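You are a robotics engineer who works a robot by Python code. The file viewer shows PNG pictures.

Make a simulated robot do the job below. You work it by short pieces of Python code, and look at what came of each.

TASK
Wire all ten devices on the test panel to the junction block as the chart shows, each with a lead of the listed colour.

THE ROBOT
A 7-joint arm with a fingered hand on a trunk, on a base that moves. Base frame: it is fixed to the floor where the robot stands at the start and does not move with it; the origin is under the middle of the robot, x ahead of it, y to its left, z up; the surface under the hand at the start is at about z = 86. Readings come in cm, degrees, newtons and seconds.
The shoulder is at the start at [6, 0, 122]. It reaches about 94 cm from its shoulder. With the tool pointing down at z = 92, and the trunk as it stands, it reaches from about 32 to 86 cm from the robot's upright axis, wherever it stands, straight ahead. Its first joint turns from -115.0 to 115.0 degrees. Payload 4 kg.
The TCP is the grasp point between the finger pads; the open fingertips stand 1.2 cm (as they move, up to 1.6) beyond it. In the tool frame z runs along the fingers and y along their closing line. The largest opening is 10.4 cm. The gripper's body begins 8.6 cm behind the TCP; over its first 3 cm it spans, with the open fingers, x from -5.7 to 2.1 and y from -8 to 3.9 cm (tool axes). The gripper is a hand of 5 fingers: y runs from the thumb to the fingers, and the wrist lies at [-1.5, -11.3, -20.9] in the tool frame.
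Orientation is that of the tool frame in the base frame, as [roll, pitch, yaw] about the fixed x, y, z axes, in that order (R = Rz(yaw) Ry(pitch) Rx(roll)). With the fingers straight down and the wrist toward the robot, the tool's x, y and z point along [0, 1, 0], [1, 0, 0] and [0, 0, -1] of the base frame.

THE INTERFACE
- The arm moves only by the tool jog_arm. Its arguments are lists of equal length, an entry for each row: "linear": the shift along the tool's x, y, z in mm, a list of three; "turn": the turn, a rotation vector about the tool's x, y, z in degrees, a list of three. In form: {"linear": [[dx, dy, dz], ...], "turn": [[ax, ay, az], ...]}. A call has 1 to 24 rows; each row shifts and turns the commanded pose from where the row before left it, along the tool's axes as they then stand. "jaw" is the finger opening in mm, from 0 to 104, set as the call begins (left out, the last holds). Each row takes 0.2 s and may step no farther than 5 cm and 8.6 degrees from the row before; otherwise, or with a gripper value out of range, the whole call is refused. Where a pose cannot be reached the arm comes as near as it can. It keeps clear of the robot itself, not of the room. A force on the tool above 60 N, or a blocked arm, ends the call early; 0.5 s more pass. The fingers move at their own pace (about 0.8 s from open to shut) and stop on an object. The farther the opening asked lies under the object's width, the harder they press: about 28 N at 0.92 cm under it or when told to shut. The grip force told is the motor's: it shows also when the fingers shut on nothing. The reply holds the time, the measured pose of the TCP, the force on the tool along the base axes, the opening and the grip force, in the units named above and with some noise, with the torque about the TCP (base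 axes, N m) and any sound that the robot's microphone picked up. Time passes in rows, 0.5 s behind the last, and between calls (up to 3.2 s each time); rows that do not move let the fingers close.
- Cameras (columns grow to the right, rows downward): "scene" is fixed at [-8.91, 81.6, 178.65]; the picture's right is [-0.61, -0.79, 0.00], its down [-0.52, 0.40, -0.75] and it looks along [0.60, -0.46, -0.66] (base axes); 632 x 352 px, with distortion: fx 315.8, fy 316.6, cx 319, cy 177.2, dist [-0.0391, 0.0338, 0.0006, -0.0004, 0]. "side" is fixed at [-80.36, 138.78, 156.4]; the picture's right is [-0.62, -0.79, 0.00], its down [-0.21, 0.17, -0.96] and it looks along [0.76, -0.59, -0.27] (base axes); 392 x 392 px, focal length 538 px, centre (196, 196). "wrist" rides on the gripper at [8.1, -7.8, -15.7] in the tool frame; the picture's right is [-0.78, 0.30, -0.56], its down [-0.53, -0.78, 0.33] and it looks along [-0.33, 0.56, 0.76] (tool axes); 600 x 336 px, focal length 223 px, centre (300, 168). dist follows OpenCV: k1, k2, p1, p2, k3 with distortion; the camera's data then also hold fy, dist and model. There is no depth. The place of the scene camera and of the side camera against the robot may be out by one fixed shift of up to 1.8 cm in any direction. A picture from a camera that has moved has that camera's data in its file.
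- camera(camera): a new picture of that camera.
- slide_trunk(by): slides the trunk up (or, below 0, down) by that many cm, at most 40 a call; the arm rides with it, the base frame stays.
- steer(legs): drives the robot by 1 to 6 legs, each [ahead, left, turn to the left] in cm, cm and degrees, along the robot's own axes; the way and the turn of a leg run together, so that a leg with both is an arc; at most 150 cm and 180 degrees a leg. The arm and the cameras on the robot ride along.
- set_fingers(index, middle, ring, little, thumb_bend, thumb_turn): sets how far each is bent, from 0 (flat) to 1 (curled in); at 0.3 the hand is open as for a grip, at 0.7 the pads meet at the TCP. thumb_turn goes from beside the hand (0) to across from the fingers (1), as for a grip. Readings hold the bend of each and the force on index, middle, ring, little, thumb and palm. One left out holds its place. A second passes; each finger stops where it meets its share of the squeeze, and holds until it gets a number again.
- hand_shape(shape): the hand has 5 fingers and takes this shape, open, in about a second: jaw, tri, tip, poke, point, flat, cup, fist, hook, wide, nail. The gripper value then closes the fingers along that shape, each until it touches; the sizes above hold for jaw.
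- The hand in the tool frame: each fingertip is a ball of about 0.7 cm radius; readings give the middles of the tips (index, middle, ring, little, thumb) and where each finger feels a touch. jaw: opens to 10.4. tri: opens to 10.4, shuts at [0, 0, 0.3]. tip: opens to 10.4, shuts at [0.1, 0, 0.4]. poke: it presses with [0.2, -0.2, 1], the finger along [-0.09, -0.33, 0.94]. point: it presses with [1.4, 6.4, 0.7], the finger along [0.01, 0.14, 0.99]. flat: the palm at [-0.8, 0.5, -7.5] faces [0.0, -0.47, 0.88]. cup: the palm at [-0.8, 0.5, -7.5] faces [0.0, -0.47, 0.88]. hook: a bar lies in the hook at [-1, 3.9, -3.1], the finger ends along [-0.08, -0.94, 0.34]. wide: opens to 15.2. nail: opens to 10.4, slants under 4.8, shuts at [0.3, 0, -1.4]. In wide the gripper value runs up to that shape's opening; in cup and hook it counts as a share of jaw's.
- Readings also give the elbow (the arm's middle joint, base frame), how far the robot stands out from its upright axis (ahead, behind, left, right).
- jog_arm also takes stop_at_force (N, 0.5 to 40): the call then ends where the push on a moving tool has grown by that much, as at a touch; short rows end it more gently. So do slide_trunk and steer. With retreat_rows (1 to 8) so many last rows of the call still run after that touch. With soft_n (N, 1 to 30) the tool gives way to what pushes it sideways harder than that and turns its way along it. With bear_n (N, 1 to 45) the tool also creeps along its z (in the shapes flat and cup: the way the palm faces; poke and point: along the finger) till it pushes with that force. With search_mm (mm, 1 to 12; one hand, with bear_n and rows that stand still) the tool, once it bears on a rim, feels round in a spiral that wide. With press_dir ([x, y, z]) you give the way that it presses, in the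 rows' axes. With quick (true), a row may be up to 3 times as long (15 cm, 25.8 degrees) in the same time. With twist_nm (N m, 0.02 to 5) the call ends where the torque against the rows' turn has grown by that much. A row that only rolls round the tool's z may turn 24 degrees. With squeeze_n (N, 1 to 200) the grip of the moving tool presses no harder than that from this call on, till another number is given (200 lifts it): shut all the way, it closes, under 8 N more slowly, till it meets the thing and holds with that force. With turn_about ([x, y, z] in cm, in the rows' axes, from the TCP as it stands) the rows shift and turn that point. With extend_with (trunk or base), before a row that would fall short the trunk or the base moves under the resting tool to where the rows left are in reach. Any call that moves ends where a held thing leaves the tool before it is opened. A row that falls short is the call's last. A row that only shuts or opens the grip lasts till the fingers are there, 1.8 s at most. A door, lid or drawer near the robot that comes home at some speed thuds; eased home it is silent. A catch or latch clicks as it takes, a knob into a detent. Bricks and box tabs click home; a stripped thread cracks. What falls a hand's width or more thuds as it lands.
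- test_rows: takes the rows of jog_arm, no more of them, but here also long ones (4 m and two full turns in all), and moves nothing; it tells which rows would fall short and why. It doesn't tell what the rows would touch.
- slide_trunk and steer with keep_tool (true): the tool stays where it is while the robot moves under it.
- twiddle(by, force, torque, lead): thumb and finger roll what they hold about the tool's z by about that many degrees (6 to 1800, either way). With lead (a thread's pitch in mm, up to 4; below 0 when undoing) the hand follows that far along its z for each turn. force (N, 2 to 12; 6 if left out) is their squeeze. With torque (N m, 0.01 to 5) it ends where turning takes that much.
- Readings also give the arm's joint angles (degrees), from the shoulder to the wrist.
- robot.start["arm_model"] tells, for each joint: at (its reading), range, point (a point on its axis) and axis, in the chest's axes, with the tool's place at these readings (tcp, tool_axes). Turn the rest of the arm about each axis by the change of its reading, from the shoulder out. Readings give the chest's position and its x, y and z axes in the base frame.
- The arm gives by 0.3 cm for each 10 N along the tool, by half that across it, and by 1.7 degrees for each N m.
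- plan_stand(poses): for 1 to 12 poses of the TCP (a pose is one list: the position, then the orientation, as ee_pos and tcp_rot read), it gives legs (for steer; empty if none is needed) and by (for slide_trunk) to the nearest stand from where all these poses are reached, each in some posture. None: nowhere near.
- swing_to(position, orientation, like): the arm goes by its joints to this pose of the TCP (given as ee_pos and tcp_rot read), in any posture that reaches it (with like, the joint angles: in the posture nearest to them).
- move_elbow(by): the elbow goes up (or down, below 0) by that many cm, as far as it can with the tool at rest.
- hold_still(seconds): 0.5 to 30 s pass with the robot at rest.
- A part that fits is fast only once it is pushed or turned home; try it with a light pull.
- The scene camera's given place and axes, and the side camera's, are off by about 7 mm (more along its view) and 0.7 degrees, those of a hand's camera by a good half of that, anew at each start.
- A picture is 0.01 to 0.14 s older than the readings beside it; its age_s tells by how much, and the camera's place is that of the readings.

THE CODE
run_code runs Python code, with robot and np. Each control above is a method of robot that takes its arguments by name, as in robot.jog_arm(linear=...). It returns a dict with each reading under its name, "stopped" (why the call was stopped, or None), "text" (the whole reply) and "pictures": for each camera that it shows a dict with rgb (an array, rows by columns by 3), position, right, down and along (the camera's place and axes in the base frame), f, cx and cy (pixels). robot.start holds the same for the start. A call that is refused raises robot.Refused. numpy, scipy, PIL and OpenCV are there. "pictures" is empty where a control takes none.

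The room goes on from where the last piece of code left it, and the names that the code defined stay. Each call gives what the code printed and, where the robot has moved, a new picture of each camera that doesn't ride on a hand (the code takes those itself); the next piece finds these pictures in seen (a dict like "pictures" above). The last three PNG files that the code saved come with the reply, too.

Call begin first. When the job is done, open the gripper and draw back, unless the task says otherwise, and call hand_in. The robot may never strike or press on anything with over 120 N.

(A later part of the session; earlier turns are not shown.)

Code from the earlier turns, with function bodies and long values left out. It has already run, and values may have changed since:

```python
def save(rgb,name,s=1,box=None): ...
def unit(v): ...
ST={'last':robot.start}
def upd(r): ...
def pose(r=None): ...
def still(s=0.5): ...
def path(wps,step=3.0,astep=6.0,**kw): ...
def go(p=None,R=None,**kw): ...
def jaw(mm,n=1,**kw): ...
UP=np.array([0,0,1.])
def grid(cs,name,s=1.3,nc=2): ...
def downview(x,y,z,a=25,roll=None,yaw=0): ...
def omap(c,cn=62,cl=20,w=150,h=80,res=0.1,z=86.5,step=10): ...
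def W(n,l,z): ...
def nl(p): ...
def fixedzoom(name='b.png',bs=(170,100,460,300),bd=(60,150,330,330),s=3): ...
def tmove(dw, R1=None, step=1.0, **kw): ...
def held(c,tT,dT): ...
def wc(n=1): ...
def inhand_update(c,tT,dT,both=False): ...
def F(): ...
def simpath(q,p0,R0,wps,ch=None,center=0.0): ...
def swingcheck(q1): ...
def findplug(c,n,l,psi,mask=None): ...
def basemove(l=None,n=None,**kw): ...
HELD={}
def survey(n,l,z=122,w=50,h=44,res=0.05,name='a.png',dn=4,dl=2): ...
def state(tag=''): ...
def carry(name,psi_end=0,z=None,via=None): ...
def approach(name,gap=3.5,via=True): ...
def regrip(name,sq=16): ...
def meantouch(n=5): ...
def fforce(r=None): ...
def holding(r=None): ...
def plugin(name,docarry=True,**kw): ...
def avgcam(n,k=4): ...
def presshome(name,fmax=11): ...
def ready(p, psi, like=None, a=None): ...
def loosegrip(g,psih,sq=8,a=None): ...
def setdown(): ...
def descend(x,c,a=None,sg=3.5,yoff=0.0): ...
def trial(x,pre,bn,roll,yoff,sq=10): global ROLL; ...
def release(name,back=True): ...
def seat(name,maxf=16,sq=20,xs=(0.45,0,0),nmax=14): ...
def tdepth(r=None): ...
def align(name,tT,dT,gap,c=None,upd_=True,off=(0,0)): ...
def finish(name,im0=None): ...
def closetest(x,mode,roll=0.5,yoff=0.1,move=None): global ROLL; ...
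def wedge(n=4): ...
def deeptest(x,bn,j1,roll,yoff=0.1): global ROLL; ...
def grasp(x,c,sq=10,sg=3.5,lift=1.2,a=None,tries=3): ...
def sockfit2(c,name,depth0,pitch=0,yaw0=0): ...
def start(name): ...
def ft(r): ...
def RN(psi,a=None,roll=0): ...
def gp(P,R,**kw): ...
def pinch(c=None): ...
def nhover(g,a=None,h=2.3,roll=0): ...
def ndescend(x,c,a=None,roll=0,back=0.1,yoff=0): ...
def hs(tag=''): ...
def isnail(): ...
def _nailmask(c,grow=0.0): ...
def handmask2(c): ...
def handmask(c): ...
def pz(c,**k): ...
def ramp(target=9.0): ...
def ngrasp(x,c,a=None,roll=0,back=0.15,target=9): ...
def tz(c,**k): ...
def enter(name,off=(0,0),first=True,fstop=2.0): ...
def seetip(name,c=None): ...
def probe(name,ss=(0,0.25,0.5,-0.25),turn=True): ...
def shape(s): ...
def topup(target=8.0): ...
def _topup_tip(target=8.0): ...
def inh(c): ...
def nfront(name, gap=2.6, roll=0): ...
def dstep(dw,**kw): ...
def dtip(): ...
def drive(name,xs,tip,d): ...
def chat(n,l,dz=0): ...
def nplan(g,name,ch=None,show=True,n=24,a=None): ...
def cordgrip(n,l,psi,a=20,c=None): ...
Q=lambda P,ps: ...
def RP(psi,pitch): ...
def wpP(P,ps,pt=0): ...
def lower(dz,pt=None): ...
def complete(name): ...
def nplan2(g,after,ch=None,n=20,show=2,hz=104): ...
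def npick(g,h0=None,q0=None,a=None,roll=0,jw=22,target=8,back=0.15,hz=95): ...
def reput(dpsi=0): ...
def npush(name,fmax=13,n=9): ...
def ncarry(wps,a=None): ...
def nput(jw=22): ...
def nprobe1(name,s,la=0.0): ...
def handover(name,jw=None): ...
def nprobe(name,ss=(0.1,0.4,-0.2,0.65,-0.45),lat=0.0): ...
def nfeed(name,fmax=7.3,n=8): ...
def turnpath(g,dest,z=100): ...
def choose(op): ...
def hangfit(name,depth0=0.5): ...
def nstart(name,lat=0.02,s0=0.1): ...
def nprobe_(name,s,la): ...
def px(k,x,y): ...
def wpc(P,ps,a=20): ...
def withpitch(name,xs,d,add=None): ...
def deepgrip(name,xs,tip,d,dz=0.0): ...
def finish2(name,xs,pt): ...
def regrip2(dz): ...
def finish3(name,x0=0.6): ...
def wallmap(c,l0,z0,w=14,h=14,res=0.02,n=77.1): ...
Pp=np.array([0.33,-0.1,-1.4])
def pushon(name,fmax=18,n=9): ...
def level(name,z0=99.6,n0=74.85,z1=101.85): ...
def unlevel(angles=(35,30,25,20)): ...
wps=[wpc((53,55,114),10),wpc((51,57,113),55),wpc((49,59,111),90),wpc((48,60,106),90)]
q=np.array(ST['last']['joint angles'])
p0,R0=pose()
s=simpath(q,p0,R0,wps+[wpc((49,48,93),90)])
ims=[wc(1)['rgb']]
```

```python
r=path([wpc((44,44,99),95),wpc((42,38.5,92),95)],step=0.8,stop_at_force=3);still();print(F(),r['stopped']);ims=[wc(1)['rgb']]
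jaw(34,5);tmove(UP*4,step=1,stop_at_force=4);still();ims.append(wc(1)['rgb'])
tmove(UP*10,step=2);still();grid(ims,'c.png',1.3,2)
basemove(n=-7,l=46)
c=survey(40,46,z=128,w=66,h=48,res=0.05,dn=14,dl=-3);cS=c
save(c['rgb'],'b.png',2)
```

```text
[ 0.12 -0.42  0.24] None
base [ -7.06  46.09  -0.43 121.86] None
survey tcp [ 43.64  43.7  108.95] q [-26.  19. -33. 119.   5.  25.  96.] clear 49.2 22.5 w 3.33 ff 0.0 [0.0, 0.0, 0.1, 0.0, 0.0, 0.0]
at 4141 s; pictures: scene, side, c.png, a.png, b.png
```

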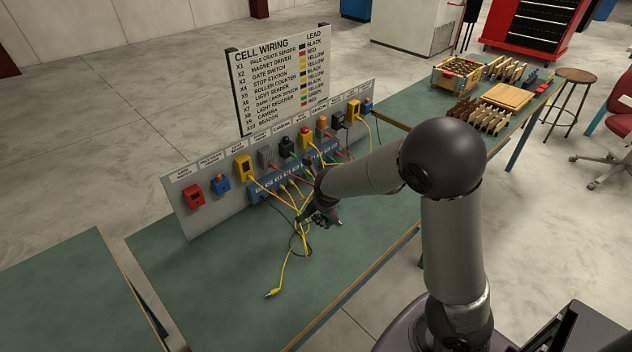

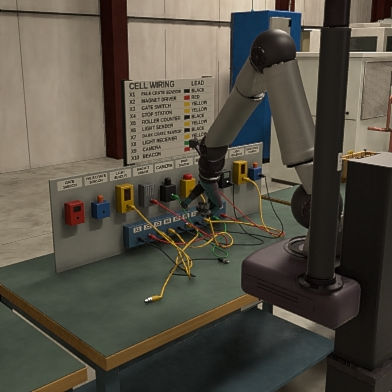

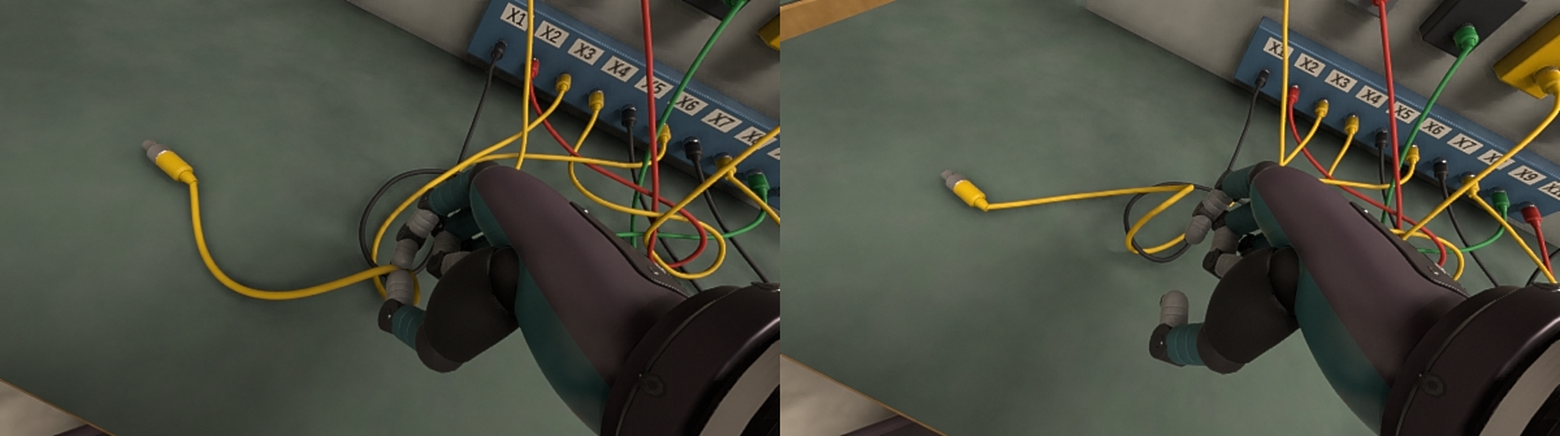

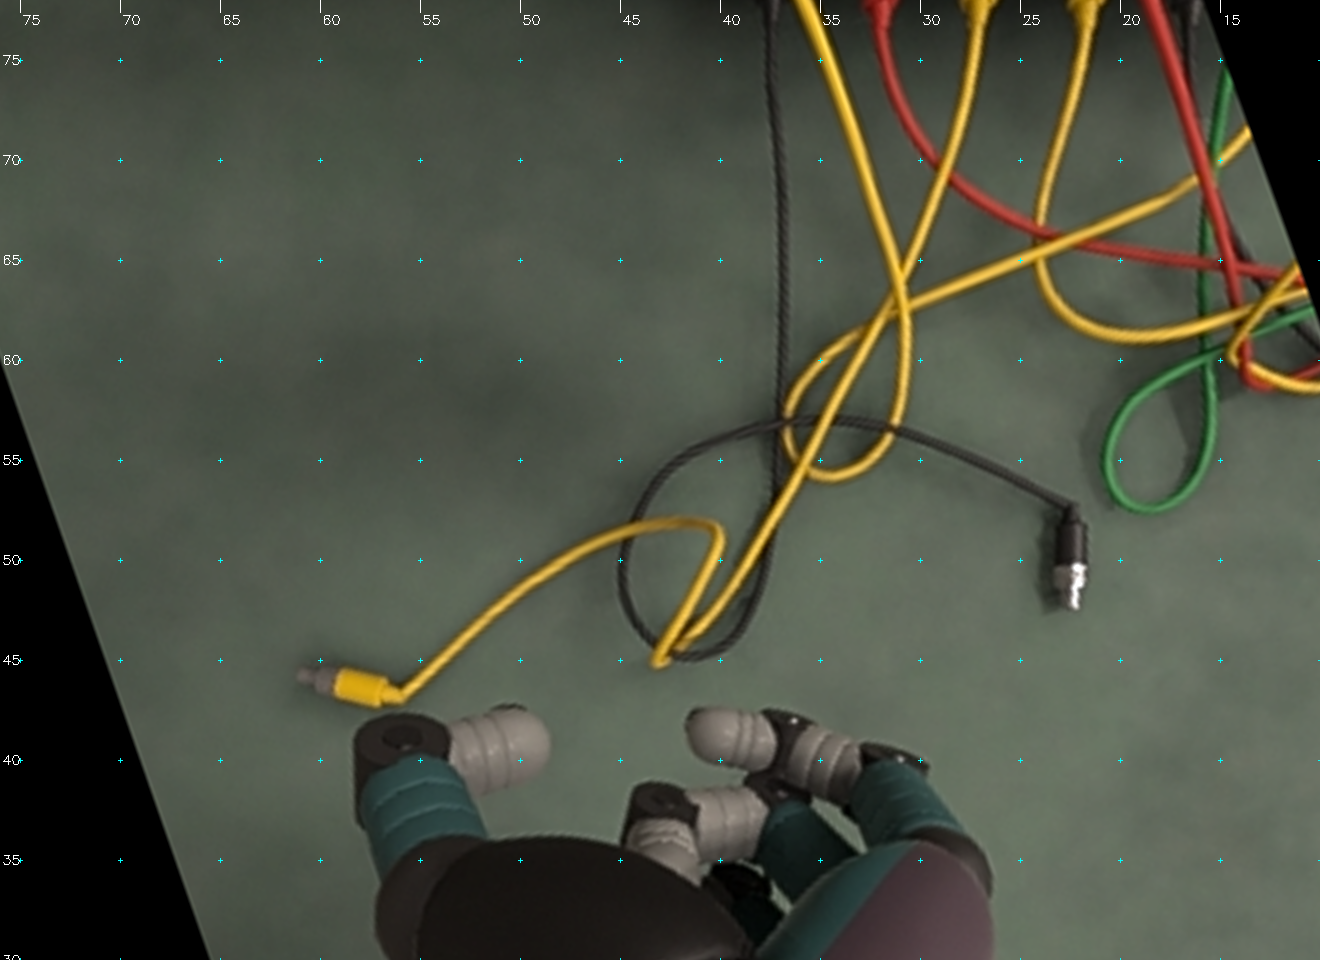

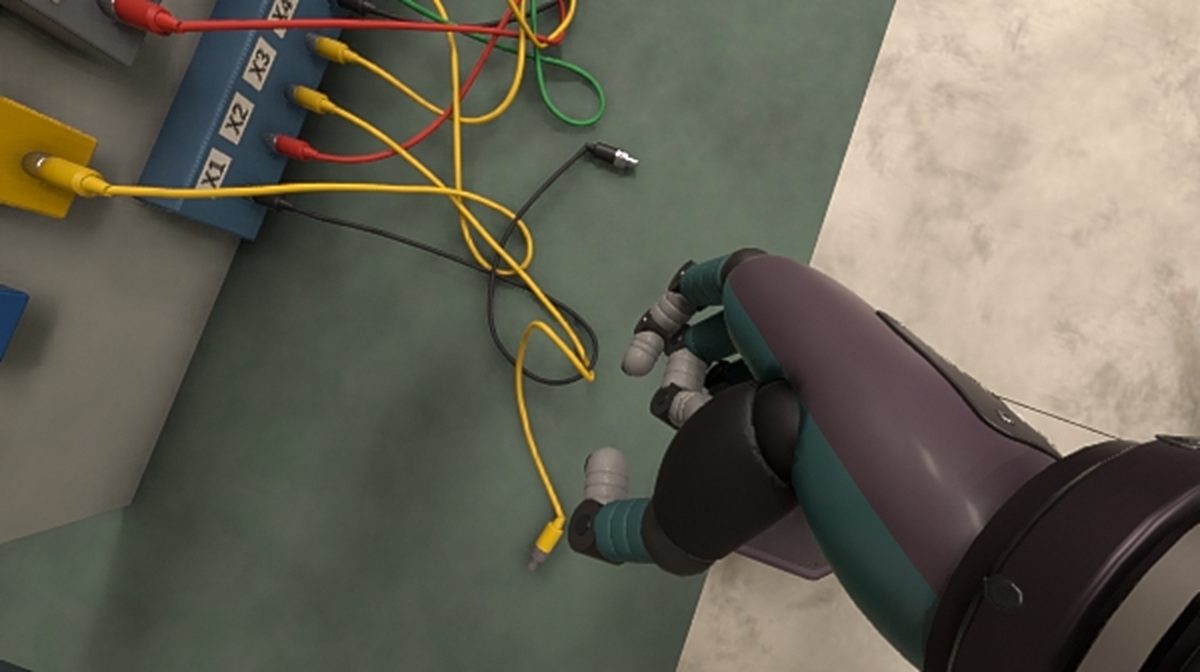

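```python
basemove(n=-7,l=24)
c1=survey(40,30,z=124,w=36,h=34,res=0.04,dn=16,dl=-8,name='c.png')
im1=omap(c1,56,22,36,34,0.04,86.5,5)
go(*downview(40,14,124,25,30));still();c2=wc(2);im2=omap(c2,56,22,36,34,0.04,86.5,5)
print(nl(c1['position']),nl(c2['position']));save(np.hstack([im1,im2]),'a.png');state()
```

```text
base [ -6.8   24.02  -0.29 121.64] None
survey tcp [ 41.94  27.78 104.75] q [-38.  24. -34. 123.   4.  18. 108.] clear 46.2 18.2 w 3.33 ff 0.1 [0.1, 0.0, 0.1, 0.1, 0.0, 0.0]  
[ 43.16  25.89 123.76] [ 41.66  10.05 123.79]
 tcp [ 40.43  11.96 104.87] q [  6.  21. -16. 123.  14.  15.  72.] clear 46.5 18.2 w 3.33 ff 0.1 [0.0, 0.0, 0.0, 0.1, 0.0, 0.1]
at 4147 s; pictures: scene, side, c.png, a.png
```

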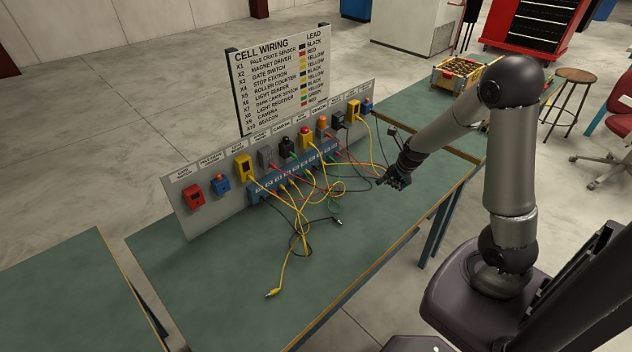

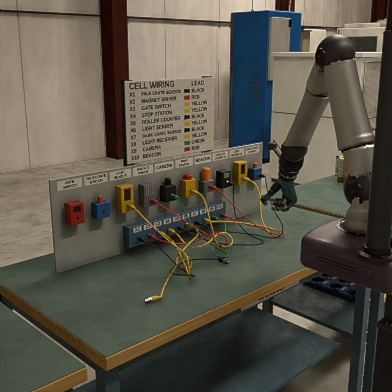

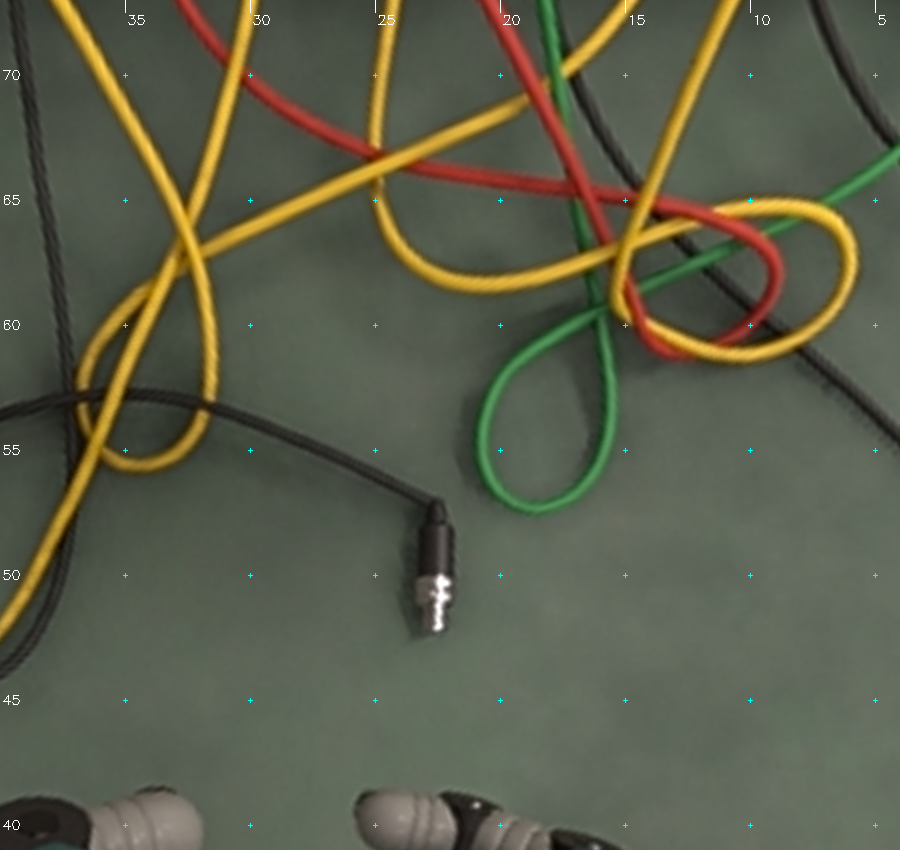

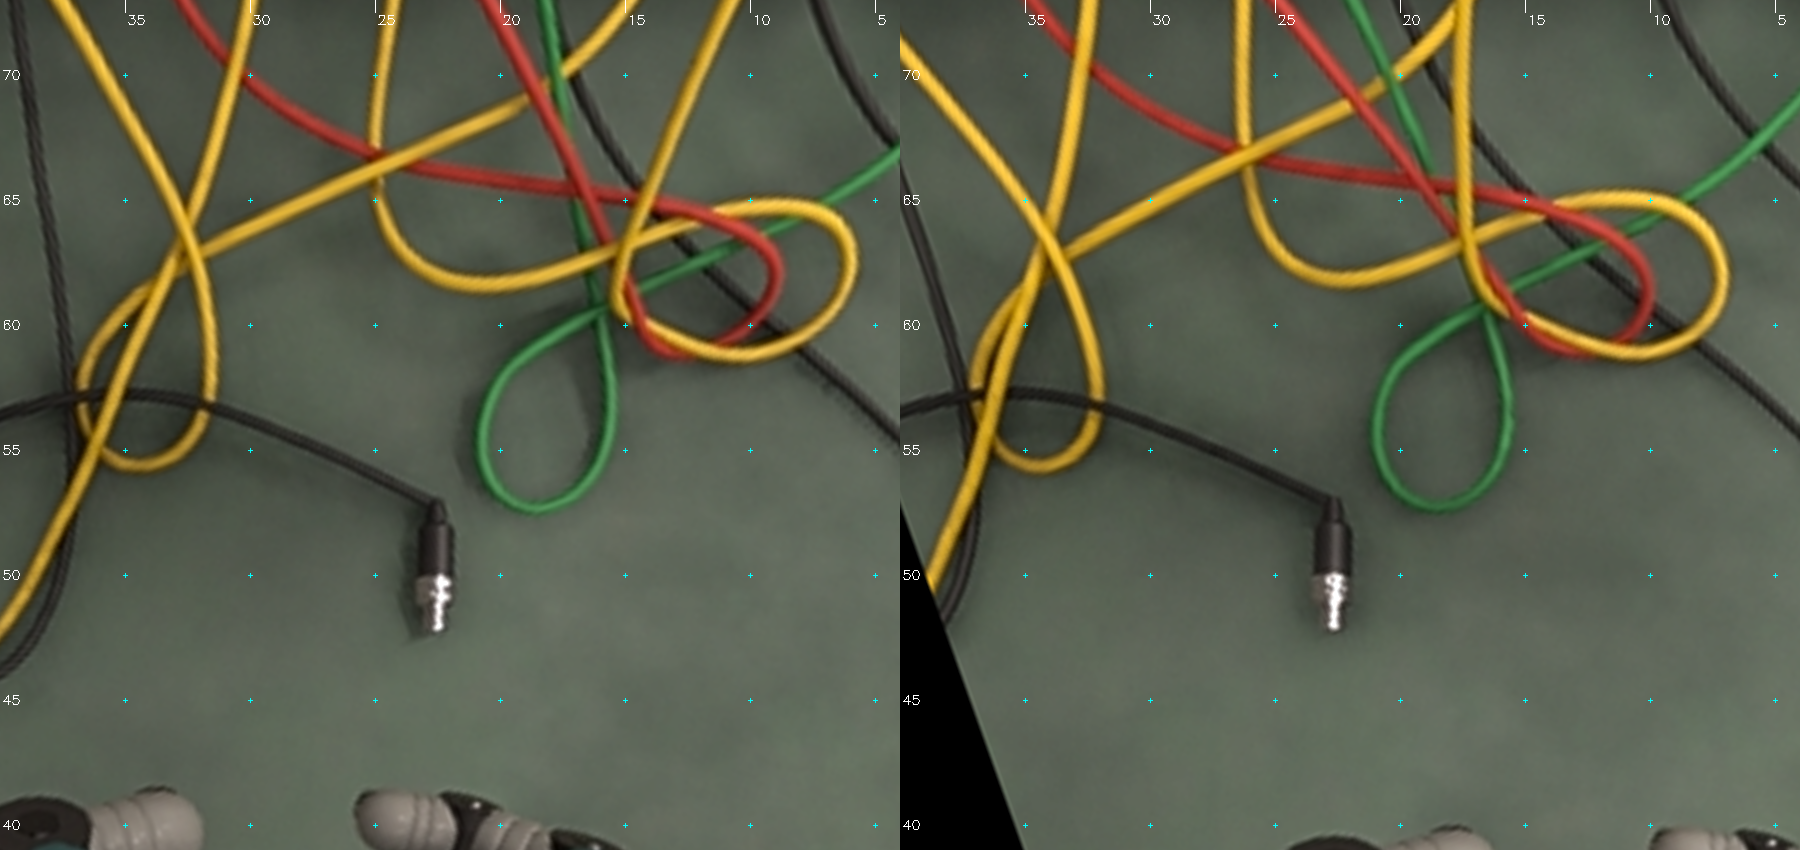

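```python
g,f=findplug(c2,50.9,22.6,180);print(g,f)
if g[2]<0: g[2]+=360
after=[((g[0]-2,g[1]+1,95),g[2]),((46,29,102),135),((47,35,105),90),((49,40,107),45),((52,45,108),0)]
for bn,bl in [(-7,24),(-7,16),(-4,16),(-4,24),(-4,8),(-7,8)]:
    print(bn,bl);h0,op=nplan2(g,after,ch=chat(bn,bl),hz=110,show=3)
```

```text
[ 50.95  22.62 177.7 ] 0.1194830134131367
-7 24
-7 16
   [ 21.  72.  53.  43.  -5. 100. -64.] -> [-28.  57.  29.  68. 111. -87.  -9.] {'margin': 19.25, 'err': 0.0, 'arm': 18.02, 'hand': 0.02, 'elbow': 119.66, 'trav': 233.58, 'score': 27.61}
   [ 13.  66.  24.  43.  19. 102. -74.] -> [ -13.   73.   68.   68.   80. -108.   -7.] {'margin': 7.29, 'err': 0.0, 'arm': 19.3, 'hand': 0.02, 'elbow': 122.87, 'trav': 243.22, 'score': 19.15}
   [  26.   87.   94.   43.  138. -107.  131.] -> [-29. 118. 147.  68. 153. 115. 124.] {'margin': 0.0, 'err': 1.91, 'arm': 7.58, 'hand': 0.02, 'elbow': 100.79, 'trav': 390.11, 'score': -976.21}
-4 16
   [ 27.  69.  55.  55.  -5.  95. -63.] -> [-25.  57.  37.  74. 107. -91.  -4.] {'margin': 24.48, 'err': 0.0, 'arm': 18.76, 'hand': 0.02, 'elbow': 121.51, 'trav': 223.66, 'score': 35.41}
   [  -5.   60.  -21.   55. -129. -107.   89.] -> [-82.  76. -75.  74.  26.  67. 125.] {'margin': 12.79, 'err': 0.0, 'arm': 19.93, 'hand': 0.02, 'elbow': 126.02, 'trav': 259.89, 'score': 27.84}
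   [ 14.  60.  21.  55.  21.  97. -77.] -> [ -11.   75.   74.   74.   77. -113.   -3.] {'margin': 2.09, 'err': 0.0, 'arm': 20.27, 'hand': 0.02, 'elbow': 126.05, 'trav': 242.3, 'score': 17.71}
-4 24
   [ 31.  69.  51.  50.  -5. 102. -70.] -> [ -9.  54.  48.  88.  99. -90.  -0.] {'margin': 17.9, 'err': 0.0, 'arm': 18.72, 'hand': 0.02, 'elbow': 121.4, 'trav': 217.09, 'score': 28.97}
   [ 20.  62.  21.  50.  18. 103. -82.] -> [   3.   75.   78.   87.   74. -113.   -2.] {'margin': 1.96, 'err': 0.0, 'arm': 20.15, 'hand': 0.02, 'elbow': 124.98, 'trav': 245.79, 'score': 16.07}
-4 8
   [ 20.  70.  57.  55.  -6.  89. -57.] -> [-41.  62.  23.  55. 118. -92. -10.] {'margin': 23.32, 'err': 0.0, 'arm': 18.57, 'hand': 0.02, 'elbow': 121.04, 'trav': 238.59, 'score': 33.15}
   [ -12.   60.  -21.   55. -125. -102.   95.] -> [-77.  77. -68.  55.  19.  78. 135.] {'margin': 16.75, 'err': 0.0, 'arm': 20.17, 'hand': 0.02, 'elbow': 126.2, 'trav': 253.18, 'score': 32.3}
-7 8
   [ 15.  73.  55.  44.  -6.  95. -58.] -> [-45.  64.  12.  48. 126. -89. -17.] {'margin': 24.38, 'err': 0.0, 'arm': 17.89, 'hand': 0.02, 'elbow': 119.34, 'trav': 254.07, 'score': 31.57}
   [ -11.   66.  -22.   44. -122. -106.   99.] -> [-69.  74. -57.  48.   9.  79. 140.] {'margin': 12.68, 'err': 0.0, 'arm': 19.38, 'hand': 0.02, 'elbow': 123.05, 'trav': 244.71, 'score': 24.73}
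   [ -3.  64.  -1.  44.  41. 101. -76.] -> [-62.  67. -32.  48. 164. -80. -30.] {'margin': 0.0, 'err': 0.0, 'arm': 19.69, 'hand': 0.02, 'elbow': 123.84, 'trav': 290.9, 'score': 11.4}
at 4147 s; pictures: none, as the robot has not moved
```

```python
tmove(UP*11,step=2);basemove(n=-3,l=17)
h0,op=nplan2(g,after,hz=112,show=3,n=30);o=choose(op);print(o['q0'].round(0),swingcheck(o['q0']))
ok=npick(g,h0,o['q0'],a=23,jw=21,back=0.1,hz=98);print(ok);state()
```

```text
base [ -3.12  17.07  -0.29 121.67] None
   [ 30.  68.  59.  57.  -7.  96. -61.] -> [-25.  54.  36.  77. 109. -89.  -2.] {'margin': 23.9, 'err': 0.0, 'arm': 18.68, 'hand': 0.03, 'elbow': 121.31, 'trav': 227.99, 'score': 34.47}
   [ 20.  59.  32.  57.  14.  97. -73.] -> [ -11.   71.   69.   77.   83. -109.   -0.] {'margin': 5.6, 'err': 0.0, 'arm': 20.28, 'hand': 0.03, 'elbow': 125.64, 'trav': 235.34, 'score': 20.85}
   [  34.   85.   94.   57.  142. -103.  136.] -> [-33. 123. 147.  78. 145. 115. 119.] {'margin': 0.0, 'err': 1.66, 'arm': 4.09, 'hand': 0.03, 'elbow': 97.16, 'trav': 363.36, 'score': -859.3}
[ 30.  68.  59.  57.  -7.  96. -61.] (np.float64(24.949152827467934), np.float64(12.309641159170901), np.float64(108.59282632916124), np.float64(50.94534077190789))
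over tcp [52.21 22.51 96.6 ] q [ 32.  76.  53.  66. -14.  74. -75.] clear 23.5 11.1 w 2.1 ff 0.0 [0.0, 0.1, 0.1, 0.1, 0.0, 0.0]  
plug [ 50.83  22.51 179.06] 0.115
touch [50.72 22.36 86.83] stopped in row 9: th [0.1, 0.0, 0.0, 0.0, 1.2, 0.0] [None, None, None, None, [-0.17, -2.06, -0.9]]
  bear z [50.76 22.38 86.84] w 2.17 ff 0.0 [0.1, 0.0, 0.0, 0.0, 4.3, 0.0] touch [None, None, None, None, [-0.22, -2.13, -0.72]] F [-0.1 -0.1  2.7]  
  shut z [50.73 22.36 86.8 ] w 0.98 ff 4.8 [8.0, 0.0, 0.0, 0.0, 6.4, 0.0] touch [[0.13, 0.84, -1.19], None, None, None, [0.3, -0.81, -1.43]] F [0.5 0.4 2.5]  
  lift z [50.72 22.26 87.5 ] w 0.88 ff 7.6 [7.8, 0.0, 0.0, 0.0, 7.9, 0.1] touch [[0.35, 0.58, -1.35], None, None, None, [0.32, -0.75, -1.38]] F [-0.3  0.  -0.2]  
  in hand [ 3.26 -0.24 -0.08] [ 0.92 -0.03  0.39] [-0.02 -0.05 -1.07] [0. 0. 0.]
True
 tcp [50.37 22.33 86.1 ] q [ 31.  87.  50.  64. -19.  67. -81.] clear 21.2 1.6 w 0.88 ff 7.6 [7.8, 0.0, 0.0, 0.0, 7.9, 0.1]
at 4175 s; pictures: scene, side, a.png
```

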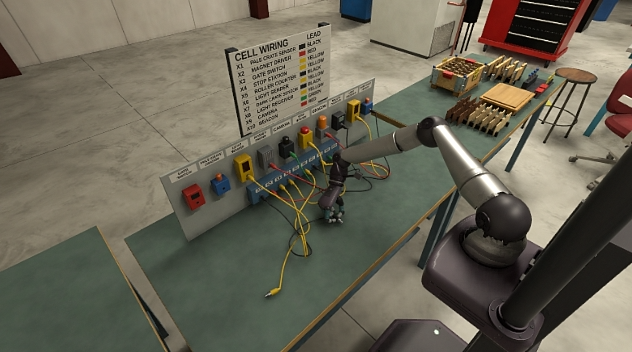

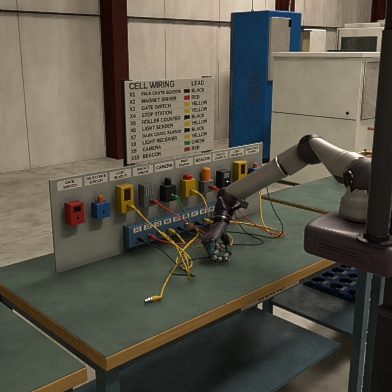

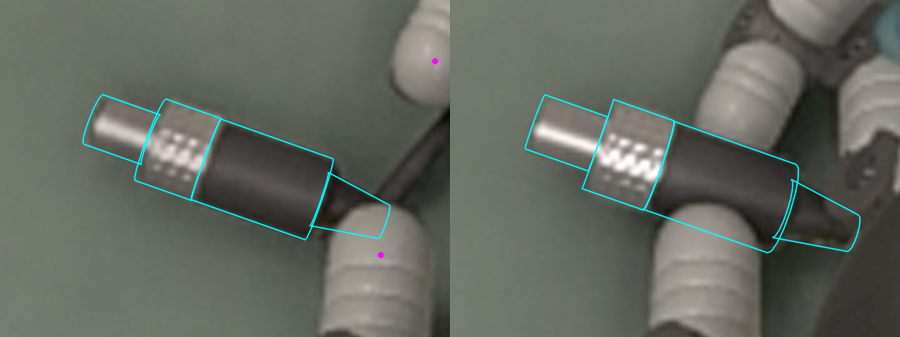

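```python
ramp(10)
for P,ps in [((48,22,92),180),((42,20,93),185),((38,19,94),185)]:
    r=gp(W(*P),RN(ps,23),step=0.8,stop_at_force=2.5);still();f_=F();print(nl(pinch()).round(1),f_,r['stopped'],fforce())
    if np.linalg.norm(f_[:2])>1.3 or r['stopped'] or not holding(): break
state();fixedzoom('c.png',bs=(230,150,380,310),bd=(120,190,270,320),s=5)
```

```text
[48.  22.  92.2] [ 0.08  0.42 -0.3 ] None 9.149999999999999
[42.1 20.1 92.8] [ 0.2  -0.28  0.12] None 9.05
[38.  18.9 93.9] [ 0.17  0.24 -0.19] None 9.0
 tcp [37.67 18.96 92.54] q [ 46.  72.  51.  95. -20.  60. -82.] clear 28.8 8.1 w 0.84 ff 10.2 [9.0, 0.0, 0.0, 0.0, 9.0, 0.0]
at 4186 s; pictures: scene, side, c.png
```

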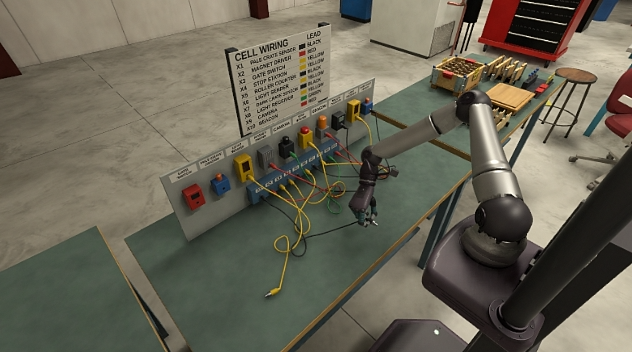

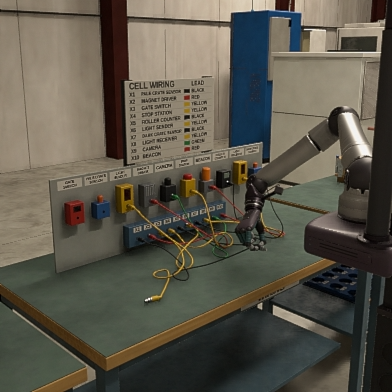

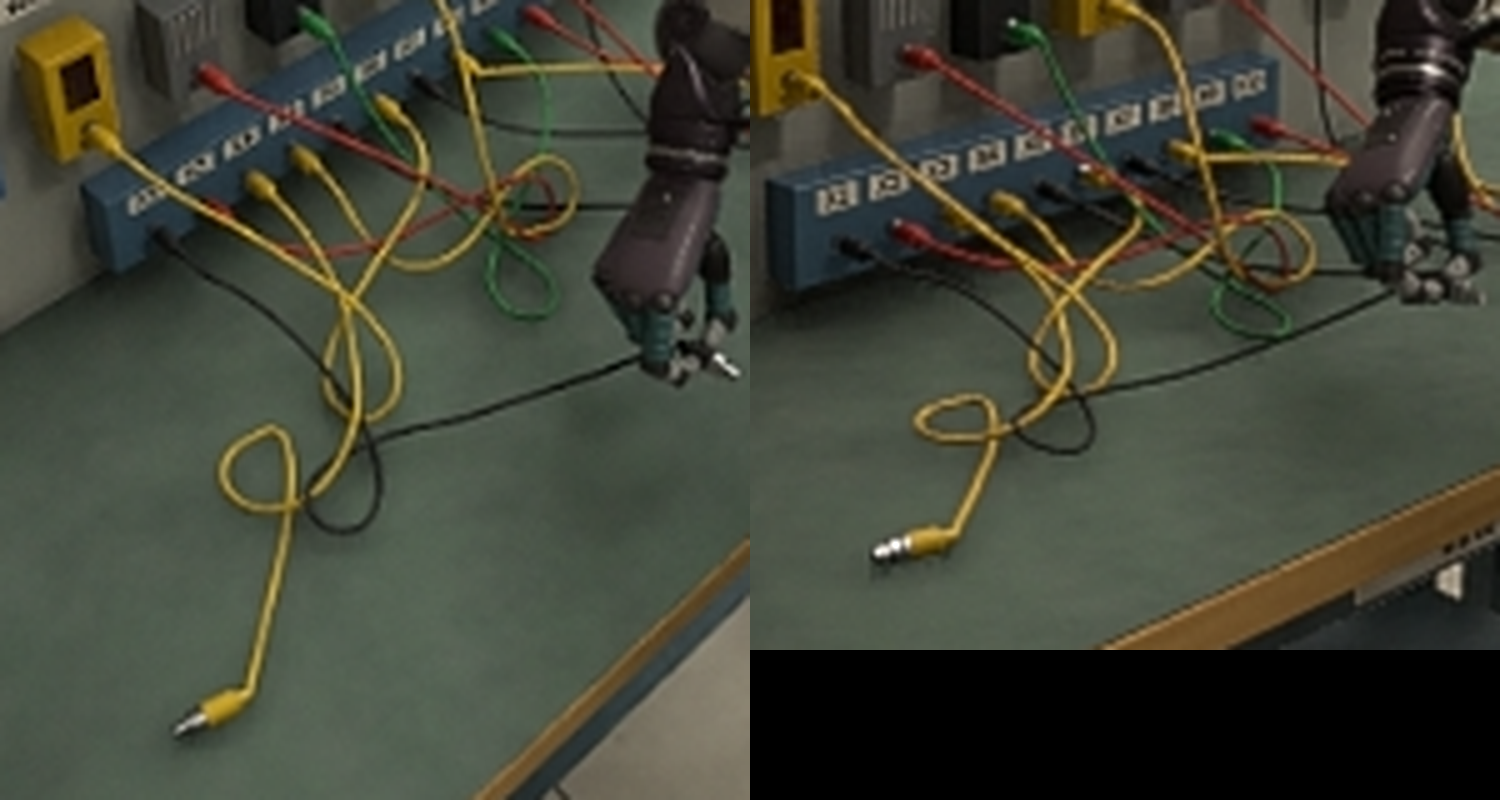

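```python
pts=[((41,23,102),160),((44,28,106),110),((47,34,108),55),((50,40,108),0)]
q=np.array(ST['last']['joint angles']);p0,R0=pose();s=simpath(q,p0,R0,[wpc(P,ps,25) for P,ps in pts]);print({k:(np.round(v,2)) for k,v in s.items()})
ok=ncarry(pts[:3],a=25);state()
if ok:
    r=upd(robot.move_elbow(by=4));state()
    ok=ncarry(pts[3:],a=25);state()
still();hs()
c=wc(2);save(c['rgb'],'a.png',1.6);fixedzoom('b.png',bs=(200,110,420,310),bd=(80,160,300,320),s=4)
```

```text
{'q': array([-19.  ,  49.08,  36.09,  87.47, 112.57, -84.68,  -3.76]), 'margin': np.float64(23.62), 'err': np.float64(0.0), 'arm': np.float64(30.85), 'hand': np.float64(10.55), 'elbow': np.float64(135.19), 'trav': np.float64(175.99)}
 carry [ 40.9  23.  102.1] w 0.84 9.0 F [ 1.   0.4 -0.5] clear [35.7 16. ]
 carry [ 44.   28.1 106. ] w 0.84 8.7 F [-0.5  0.1 -0.1] clear [41.3 19.7]
 carry [ 47.   34.  107.9] w 0.85 8.5 F [ 1.  -0.2 -0.6] clear [44.5 21.7]
 tcp [ 47.28  34.26 106.54] q [  6.  29.  39. 124.  73. -38. -19.] clear 44.5 21.7 w 0.85 ff 9.3 [8.5, 0.0, 0.1, 0.0, 8.4, 0.1]  
 tcp [ 47.25  34.23 106.52] q [-28.  24.   0. 124.  75. -24. -11.] clear 45.2 21.7 w 0.85 ff 10.0 [8.7, 0.0, 0.1, 0.0, 8.3, 0.1] {'out of reach, approached as far as the arm can': 'row 1'} 
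 carry [ 50.2  40.1 108. ] w 0.84 8.5 F [-0.4  0.1 -0.5] clear [42.4 21.7]
 tcp [ 50.58  40.03 106.58] q [-39.  43.   5.  88. 131. -71. -12.] clear 42.4 21.7 w 0.84 ff 9.7 [8.5, 0.0, 0.1, 0.0, 8.2, 0.0]  
 z [ 50.19  40.1  107.95] w 0.84 ff 10.3 [8.4, 0.0, 0.0, 0.0, 8.2, 0.0] touch [[0.34, 0.55, -1.32], None, None, None, [0.2, -0.8, -1.44]] F [0.5 0.  0. ]
at 4205 s; pictures: scene, side, a.png, b.png
```

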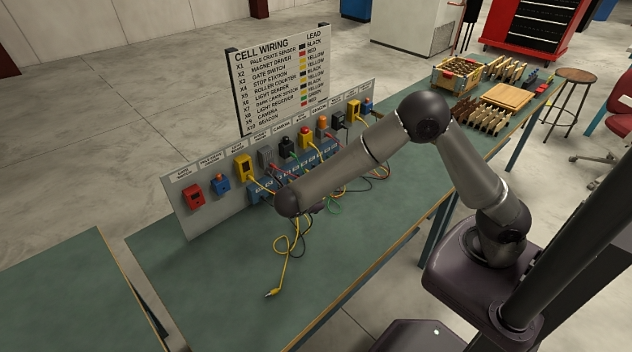

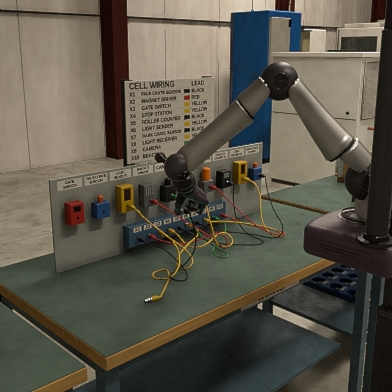

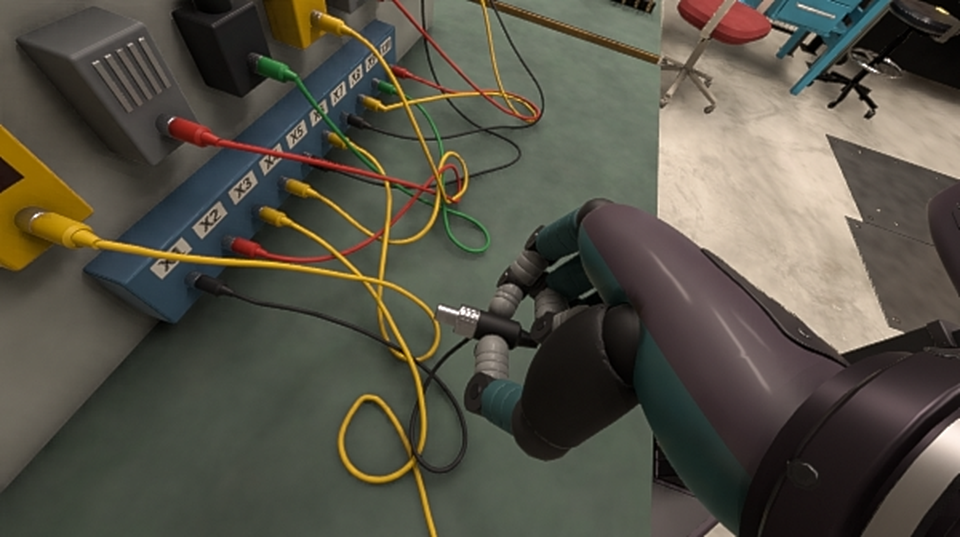

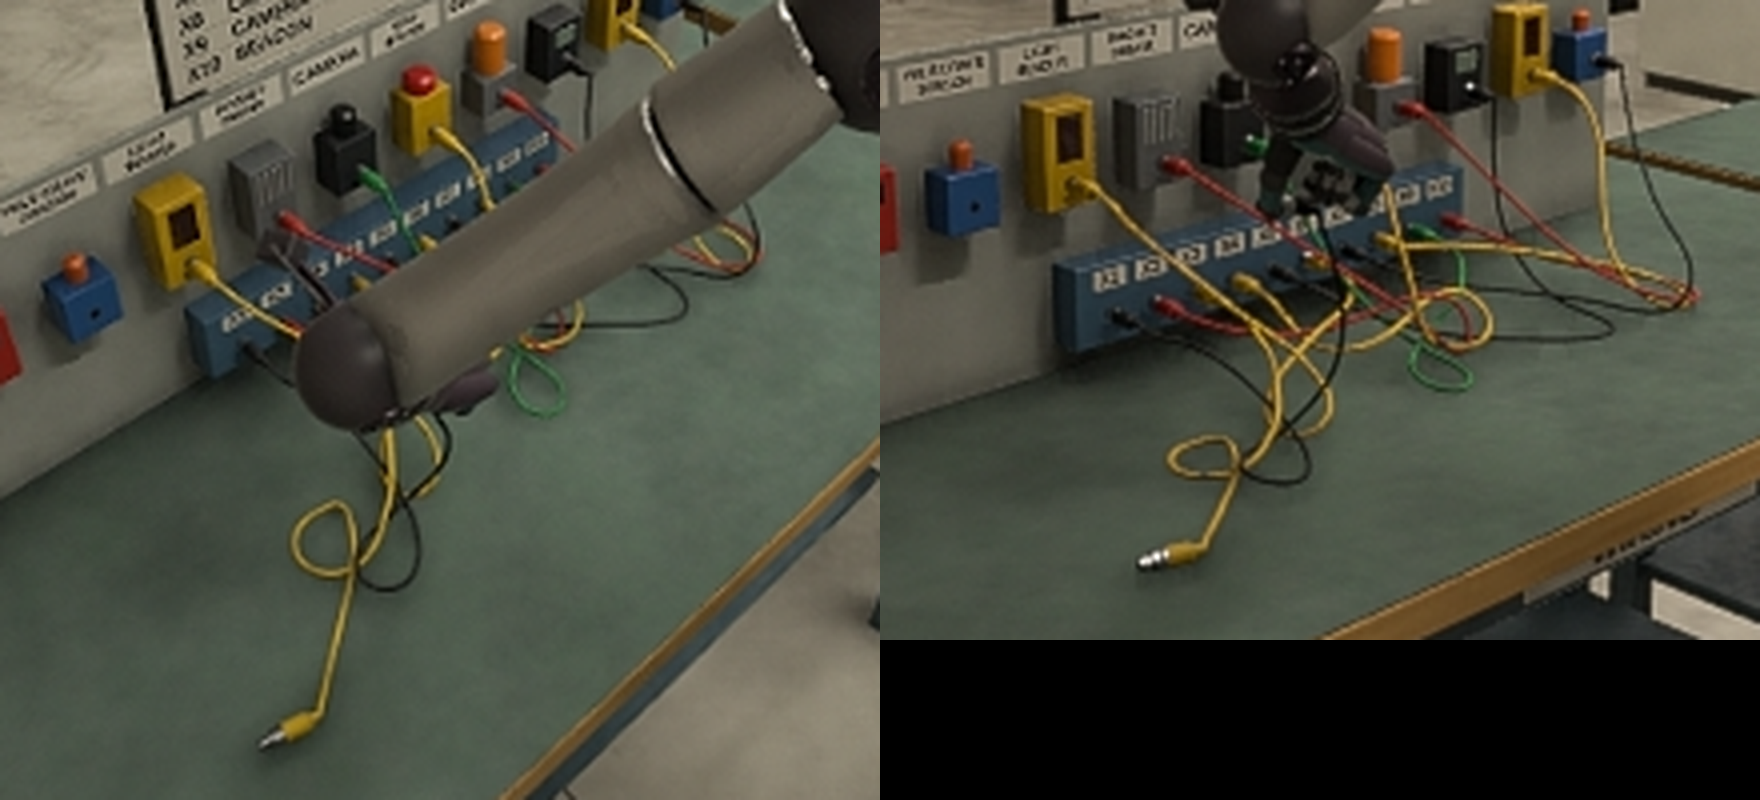

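```python
basemove(l=53,n=-2.5,keep_tool=True);state()
ok=ncarry([((57,48,108),0),((65,52,107),0),((70.5,54,107),0)],a=24);still();hs()
fixedzoom('b.png',bs=(170,130,390,330),bd=(60,160,280,320),s=3)
ok=ncarry([((68,51.6,105),0)],a=24);still();c=wc(3);state()
ims=[]
for a in (28,23,17,10):
    d0=unit([np.cos(np.radians(a)),-0.04,np.sin(np.radians(a))]);t0=Pp+d0*3.3
    t,d,xx,f=inhand_update(c,t0,d0);t,d,xx,f=inhand_update(c,t,d);t,d,xx,f=inhand_update(c,t,d);print(a,t,d,round(f,4))
    ims.append(pz(c,gain=1.4,half=40,s=5.5,plugs=[held(c,t,d)]))
ims.append(pz(c,gain=1.4,half=40,s=5.5));grid(ims,'a.png',1,3)
```

```text
base [ -2.29  52.74  -0.33 122.37] None
 tcp [ 50.45  39.78 106.55] q [-10.  28. -14. 116. 108. -32. -20.] clear 44.7 21.9 w 0.82 ff 10.1 [8.5, 0.0, 0.1, 0.1, 8.2, 0.0]  
 carry [ 57.1  48.  108.2] w 0.82 8.9 F [-0.1  0.2 -0.8] clear [39.9 19.2]
 carry [ 64.9  52.  106.7] w 0.82 9.0 F [-0.1 -0.3  0.8] clear [32.8 11.7]
 carry [ 70.5  54.  107.5] w 0.81 8.8 F [-0.4 -1.2  0. ] clear [28.4  6. ]
 z [ 70.52  54.14 107.19] w 0.81 ff 10.0 [8.9, 0.1, 0.0, 0.1, 8.6, 0.1] touch [[0.38, 0.61, -1.28], None, None, None, [0.2, -0.77, -1.44]] F [ 0.5 -0.1 -0.2]  
 carry [ 68.   51.5 105. ] w 0.81 8.9 F [-0.6 -0.2  0.3] clear [29.3  8.6]
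 tcp [ 68.38  51.42 103.61] q [-11.  53.  -1.  74. 126. -52. -37.] clear 29.3 8.6 w 0.81 ff 9.7 [8.9, 0.1, 0.1, 0.1, 8.6, 0.0]  
28 [ 3.17 -0.4   0.11] [ 0.88 -0.05  0.47] -13.5975
23 [ 3.32 -0.54 -0.13] [ 0.92 -0.1   0.39] -14.2246
17 [ 3.49 -0.71 -0.43] [ 0.95 -0.14  0.29] -14.1818
10 [ 3.65 -0.87 -0.81] [ 0.97 -0.19  0.17] -13.2689
at 4220 s; pictures: scene, side, b.png, a.png
```

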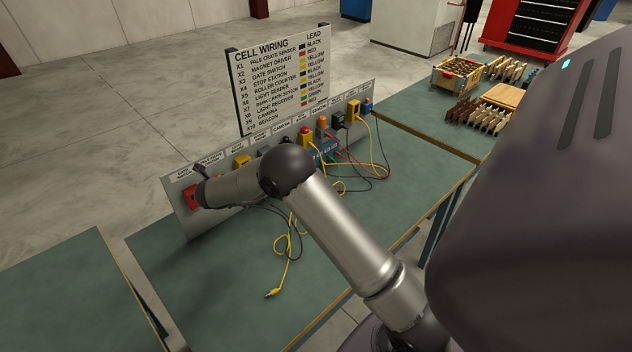

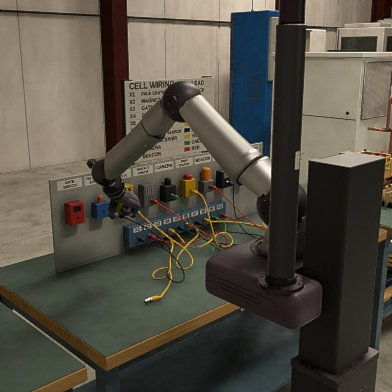

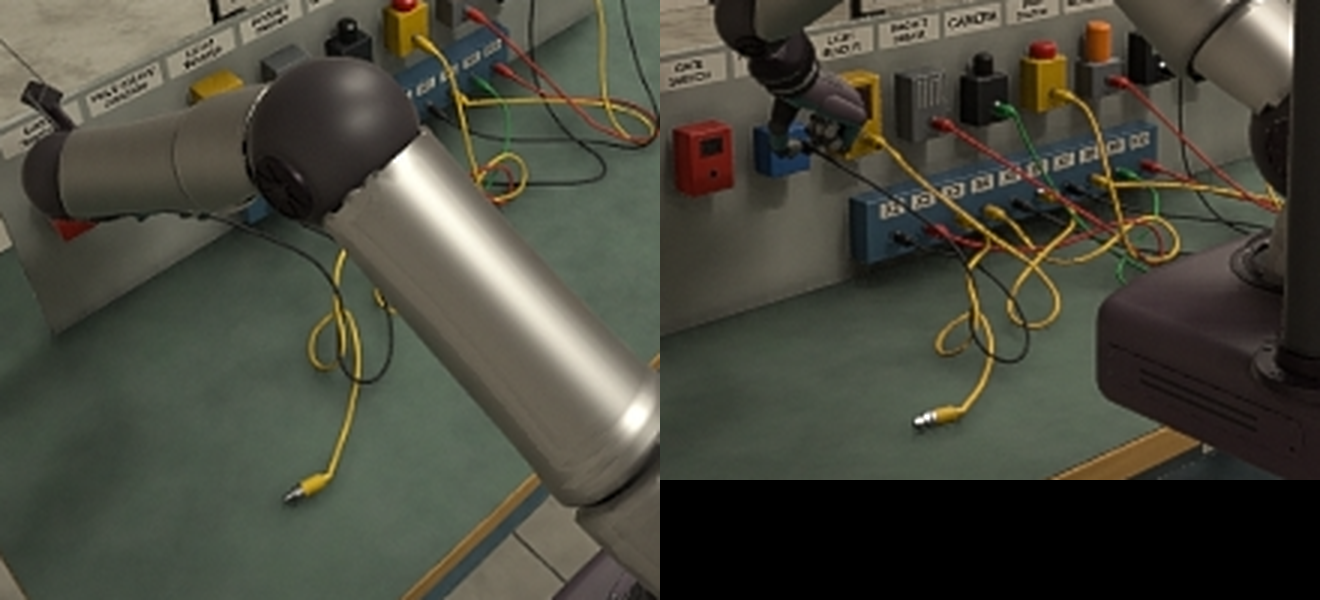

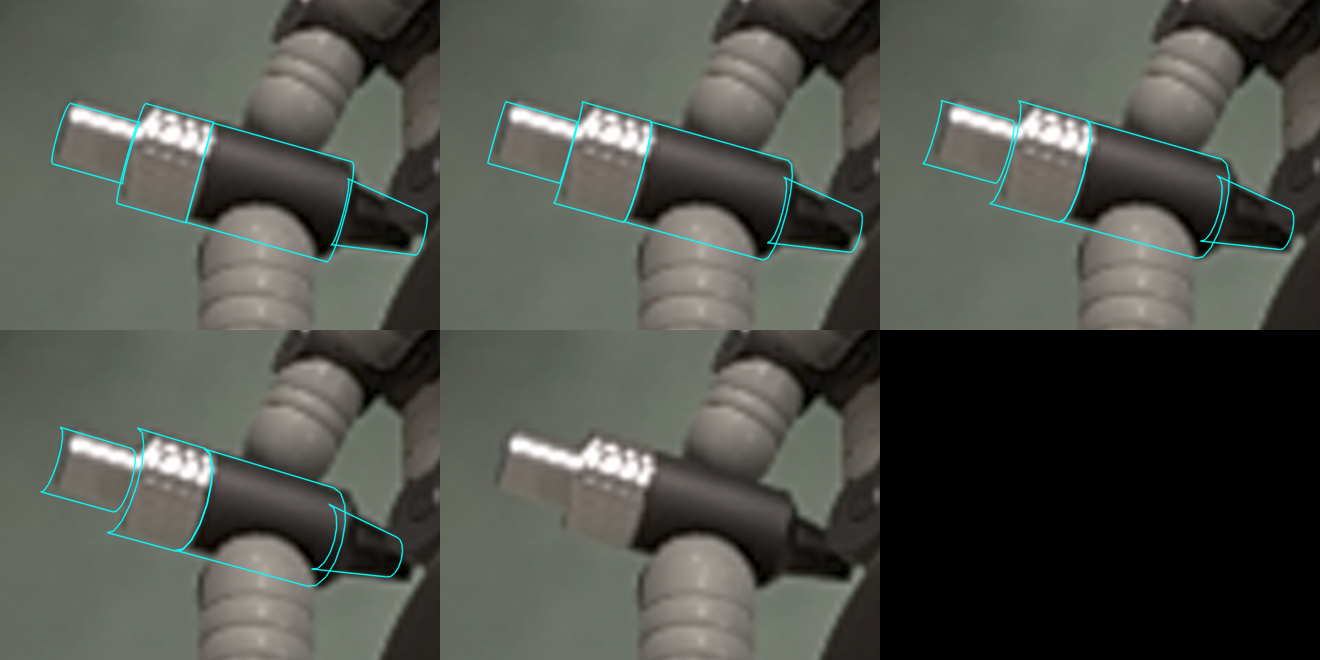

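```python
inh(c);inh(c);print(HELD['t'],HELD['d'])
ok=nstart('pale');state()
```

```text
[ 3.29 -0.51 -0.07] [ 0.92 -0.1   0.39]
  front: tip [-3.3   0.16  0.02] yaw 0.2 F [-0.1  0.1 -0.2] 4.5
no sockets
  front: tip [-2.53 -0.09 -0.05] yaw 0.1 F [ 0.1 -0.3 -0.5] 4.5
  probe 0.1 steps 6 tip [ 0.32 -0.02 -0.08] across 0.02 yaw 0.7 [[-2.7, -0.0, 0.3], [-5.0, -0.1, 0.5]] 9.4 0.84
  feed: pinch [-2.85 -0.17 -0.01] tip [0.33 0.03 0.03] yaw 1.5 F [-8.05  0.27  0.29] 10.1 9.7 0.84 
  feed: pinch [-2.72 -0.16  0.09] tip [0.33 0.01 0.03] yaw 0.8 F [-8.61  0.72  0.3 ] 9.5 9.4 0.84 
  feed: pinch [-2.72 -0.14  0.1 ] tip [0.33 0.05 0.03] yaw 0.8 F [-8.61  0.55  0.66] 9.6 9.4 0.84 
  feed: pinch [-2.72 -0.11  0.1 ] tip [0.33 0.07 0.04] yaw 0.8 F [-8.59  0.22  0.64] 9.6 9.4 0.84 
  feed: pinch [-2.72 -0.08  0.11] tip [0.31 0.07 0.04] yaw 0.8 F [-9.15  0.72  0.93] 9.6 9.3 0.84 
  feed: pinch [-2.72 -0.07  0.11] tip [0.33 0.04 0.08] yaw -0.6 F [-8.66  0.09  0.58] 9.8 8.9 0.84 
  feed: pinch [-2.72 -0.03  0.15] tip [0.34 0.04 0.04] yaw -0.6 F [-8.6   0.16  0.69] 9.9 8.9 0.85 
  feed: pinch [-2.72 -0.03  0.11] tip [0.35 0.05 0.04] yaw -0.6 F [-8.21 -0.05  0.49] 9.9 9.0 0.85 
  stuck on the rim
  probe -0.2 steps 6 tip [0.29 0.21 0.19] across 0.11 yaw 1.0 [[-1.7, -0.7, 0.5], [-2.9, -0.2, -0.2], [-4.1, -0.4, 0.8]] 8.6 0.88
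  feed: pinch [-2.83 -0.02  0.26] tip [0.41 0.18 0.11] yaw 1.4 F [-4.71  0.07  0.42] 9.6 9.9 0.88 
  feed: pinch [-2.7  -0.04  0.18] tip [0.46 0.1  0.04] yaw -0.0 F [-7.02  0.65  0.01] 10.3 10.4 0.89 
  feed: pinch [-2.57 -0.04  0.11] tip [0.53 0.13 0.02] yaw -0.4 F [-8.99  0.25  0.29] 10.7 10.2 0.89 
started True
 tcp [ 75.05  51.35 103.04] q [-10.  67.   2.  47. 131. -66. -46.] clear 21.8 1.4 w 0.89 ff 9.9 [10.7, 0.0, 0.0, 0.1, 10.2, 0.0]
at 4252 s; pictures: scene, side, a.png
```

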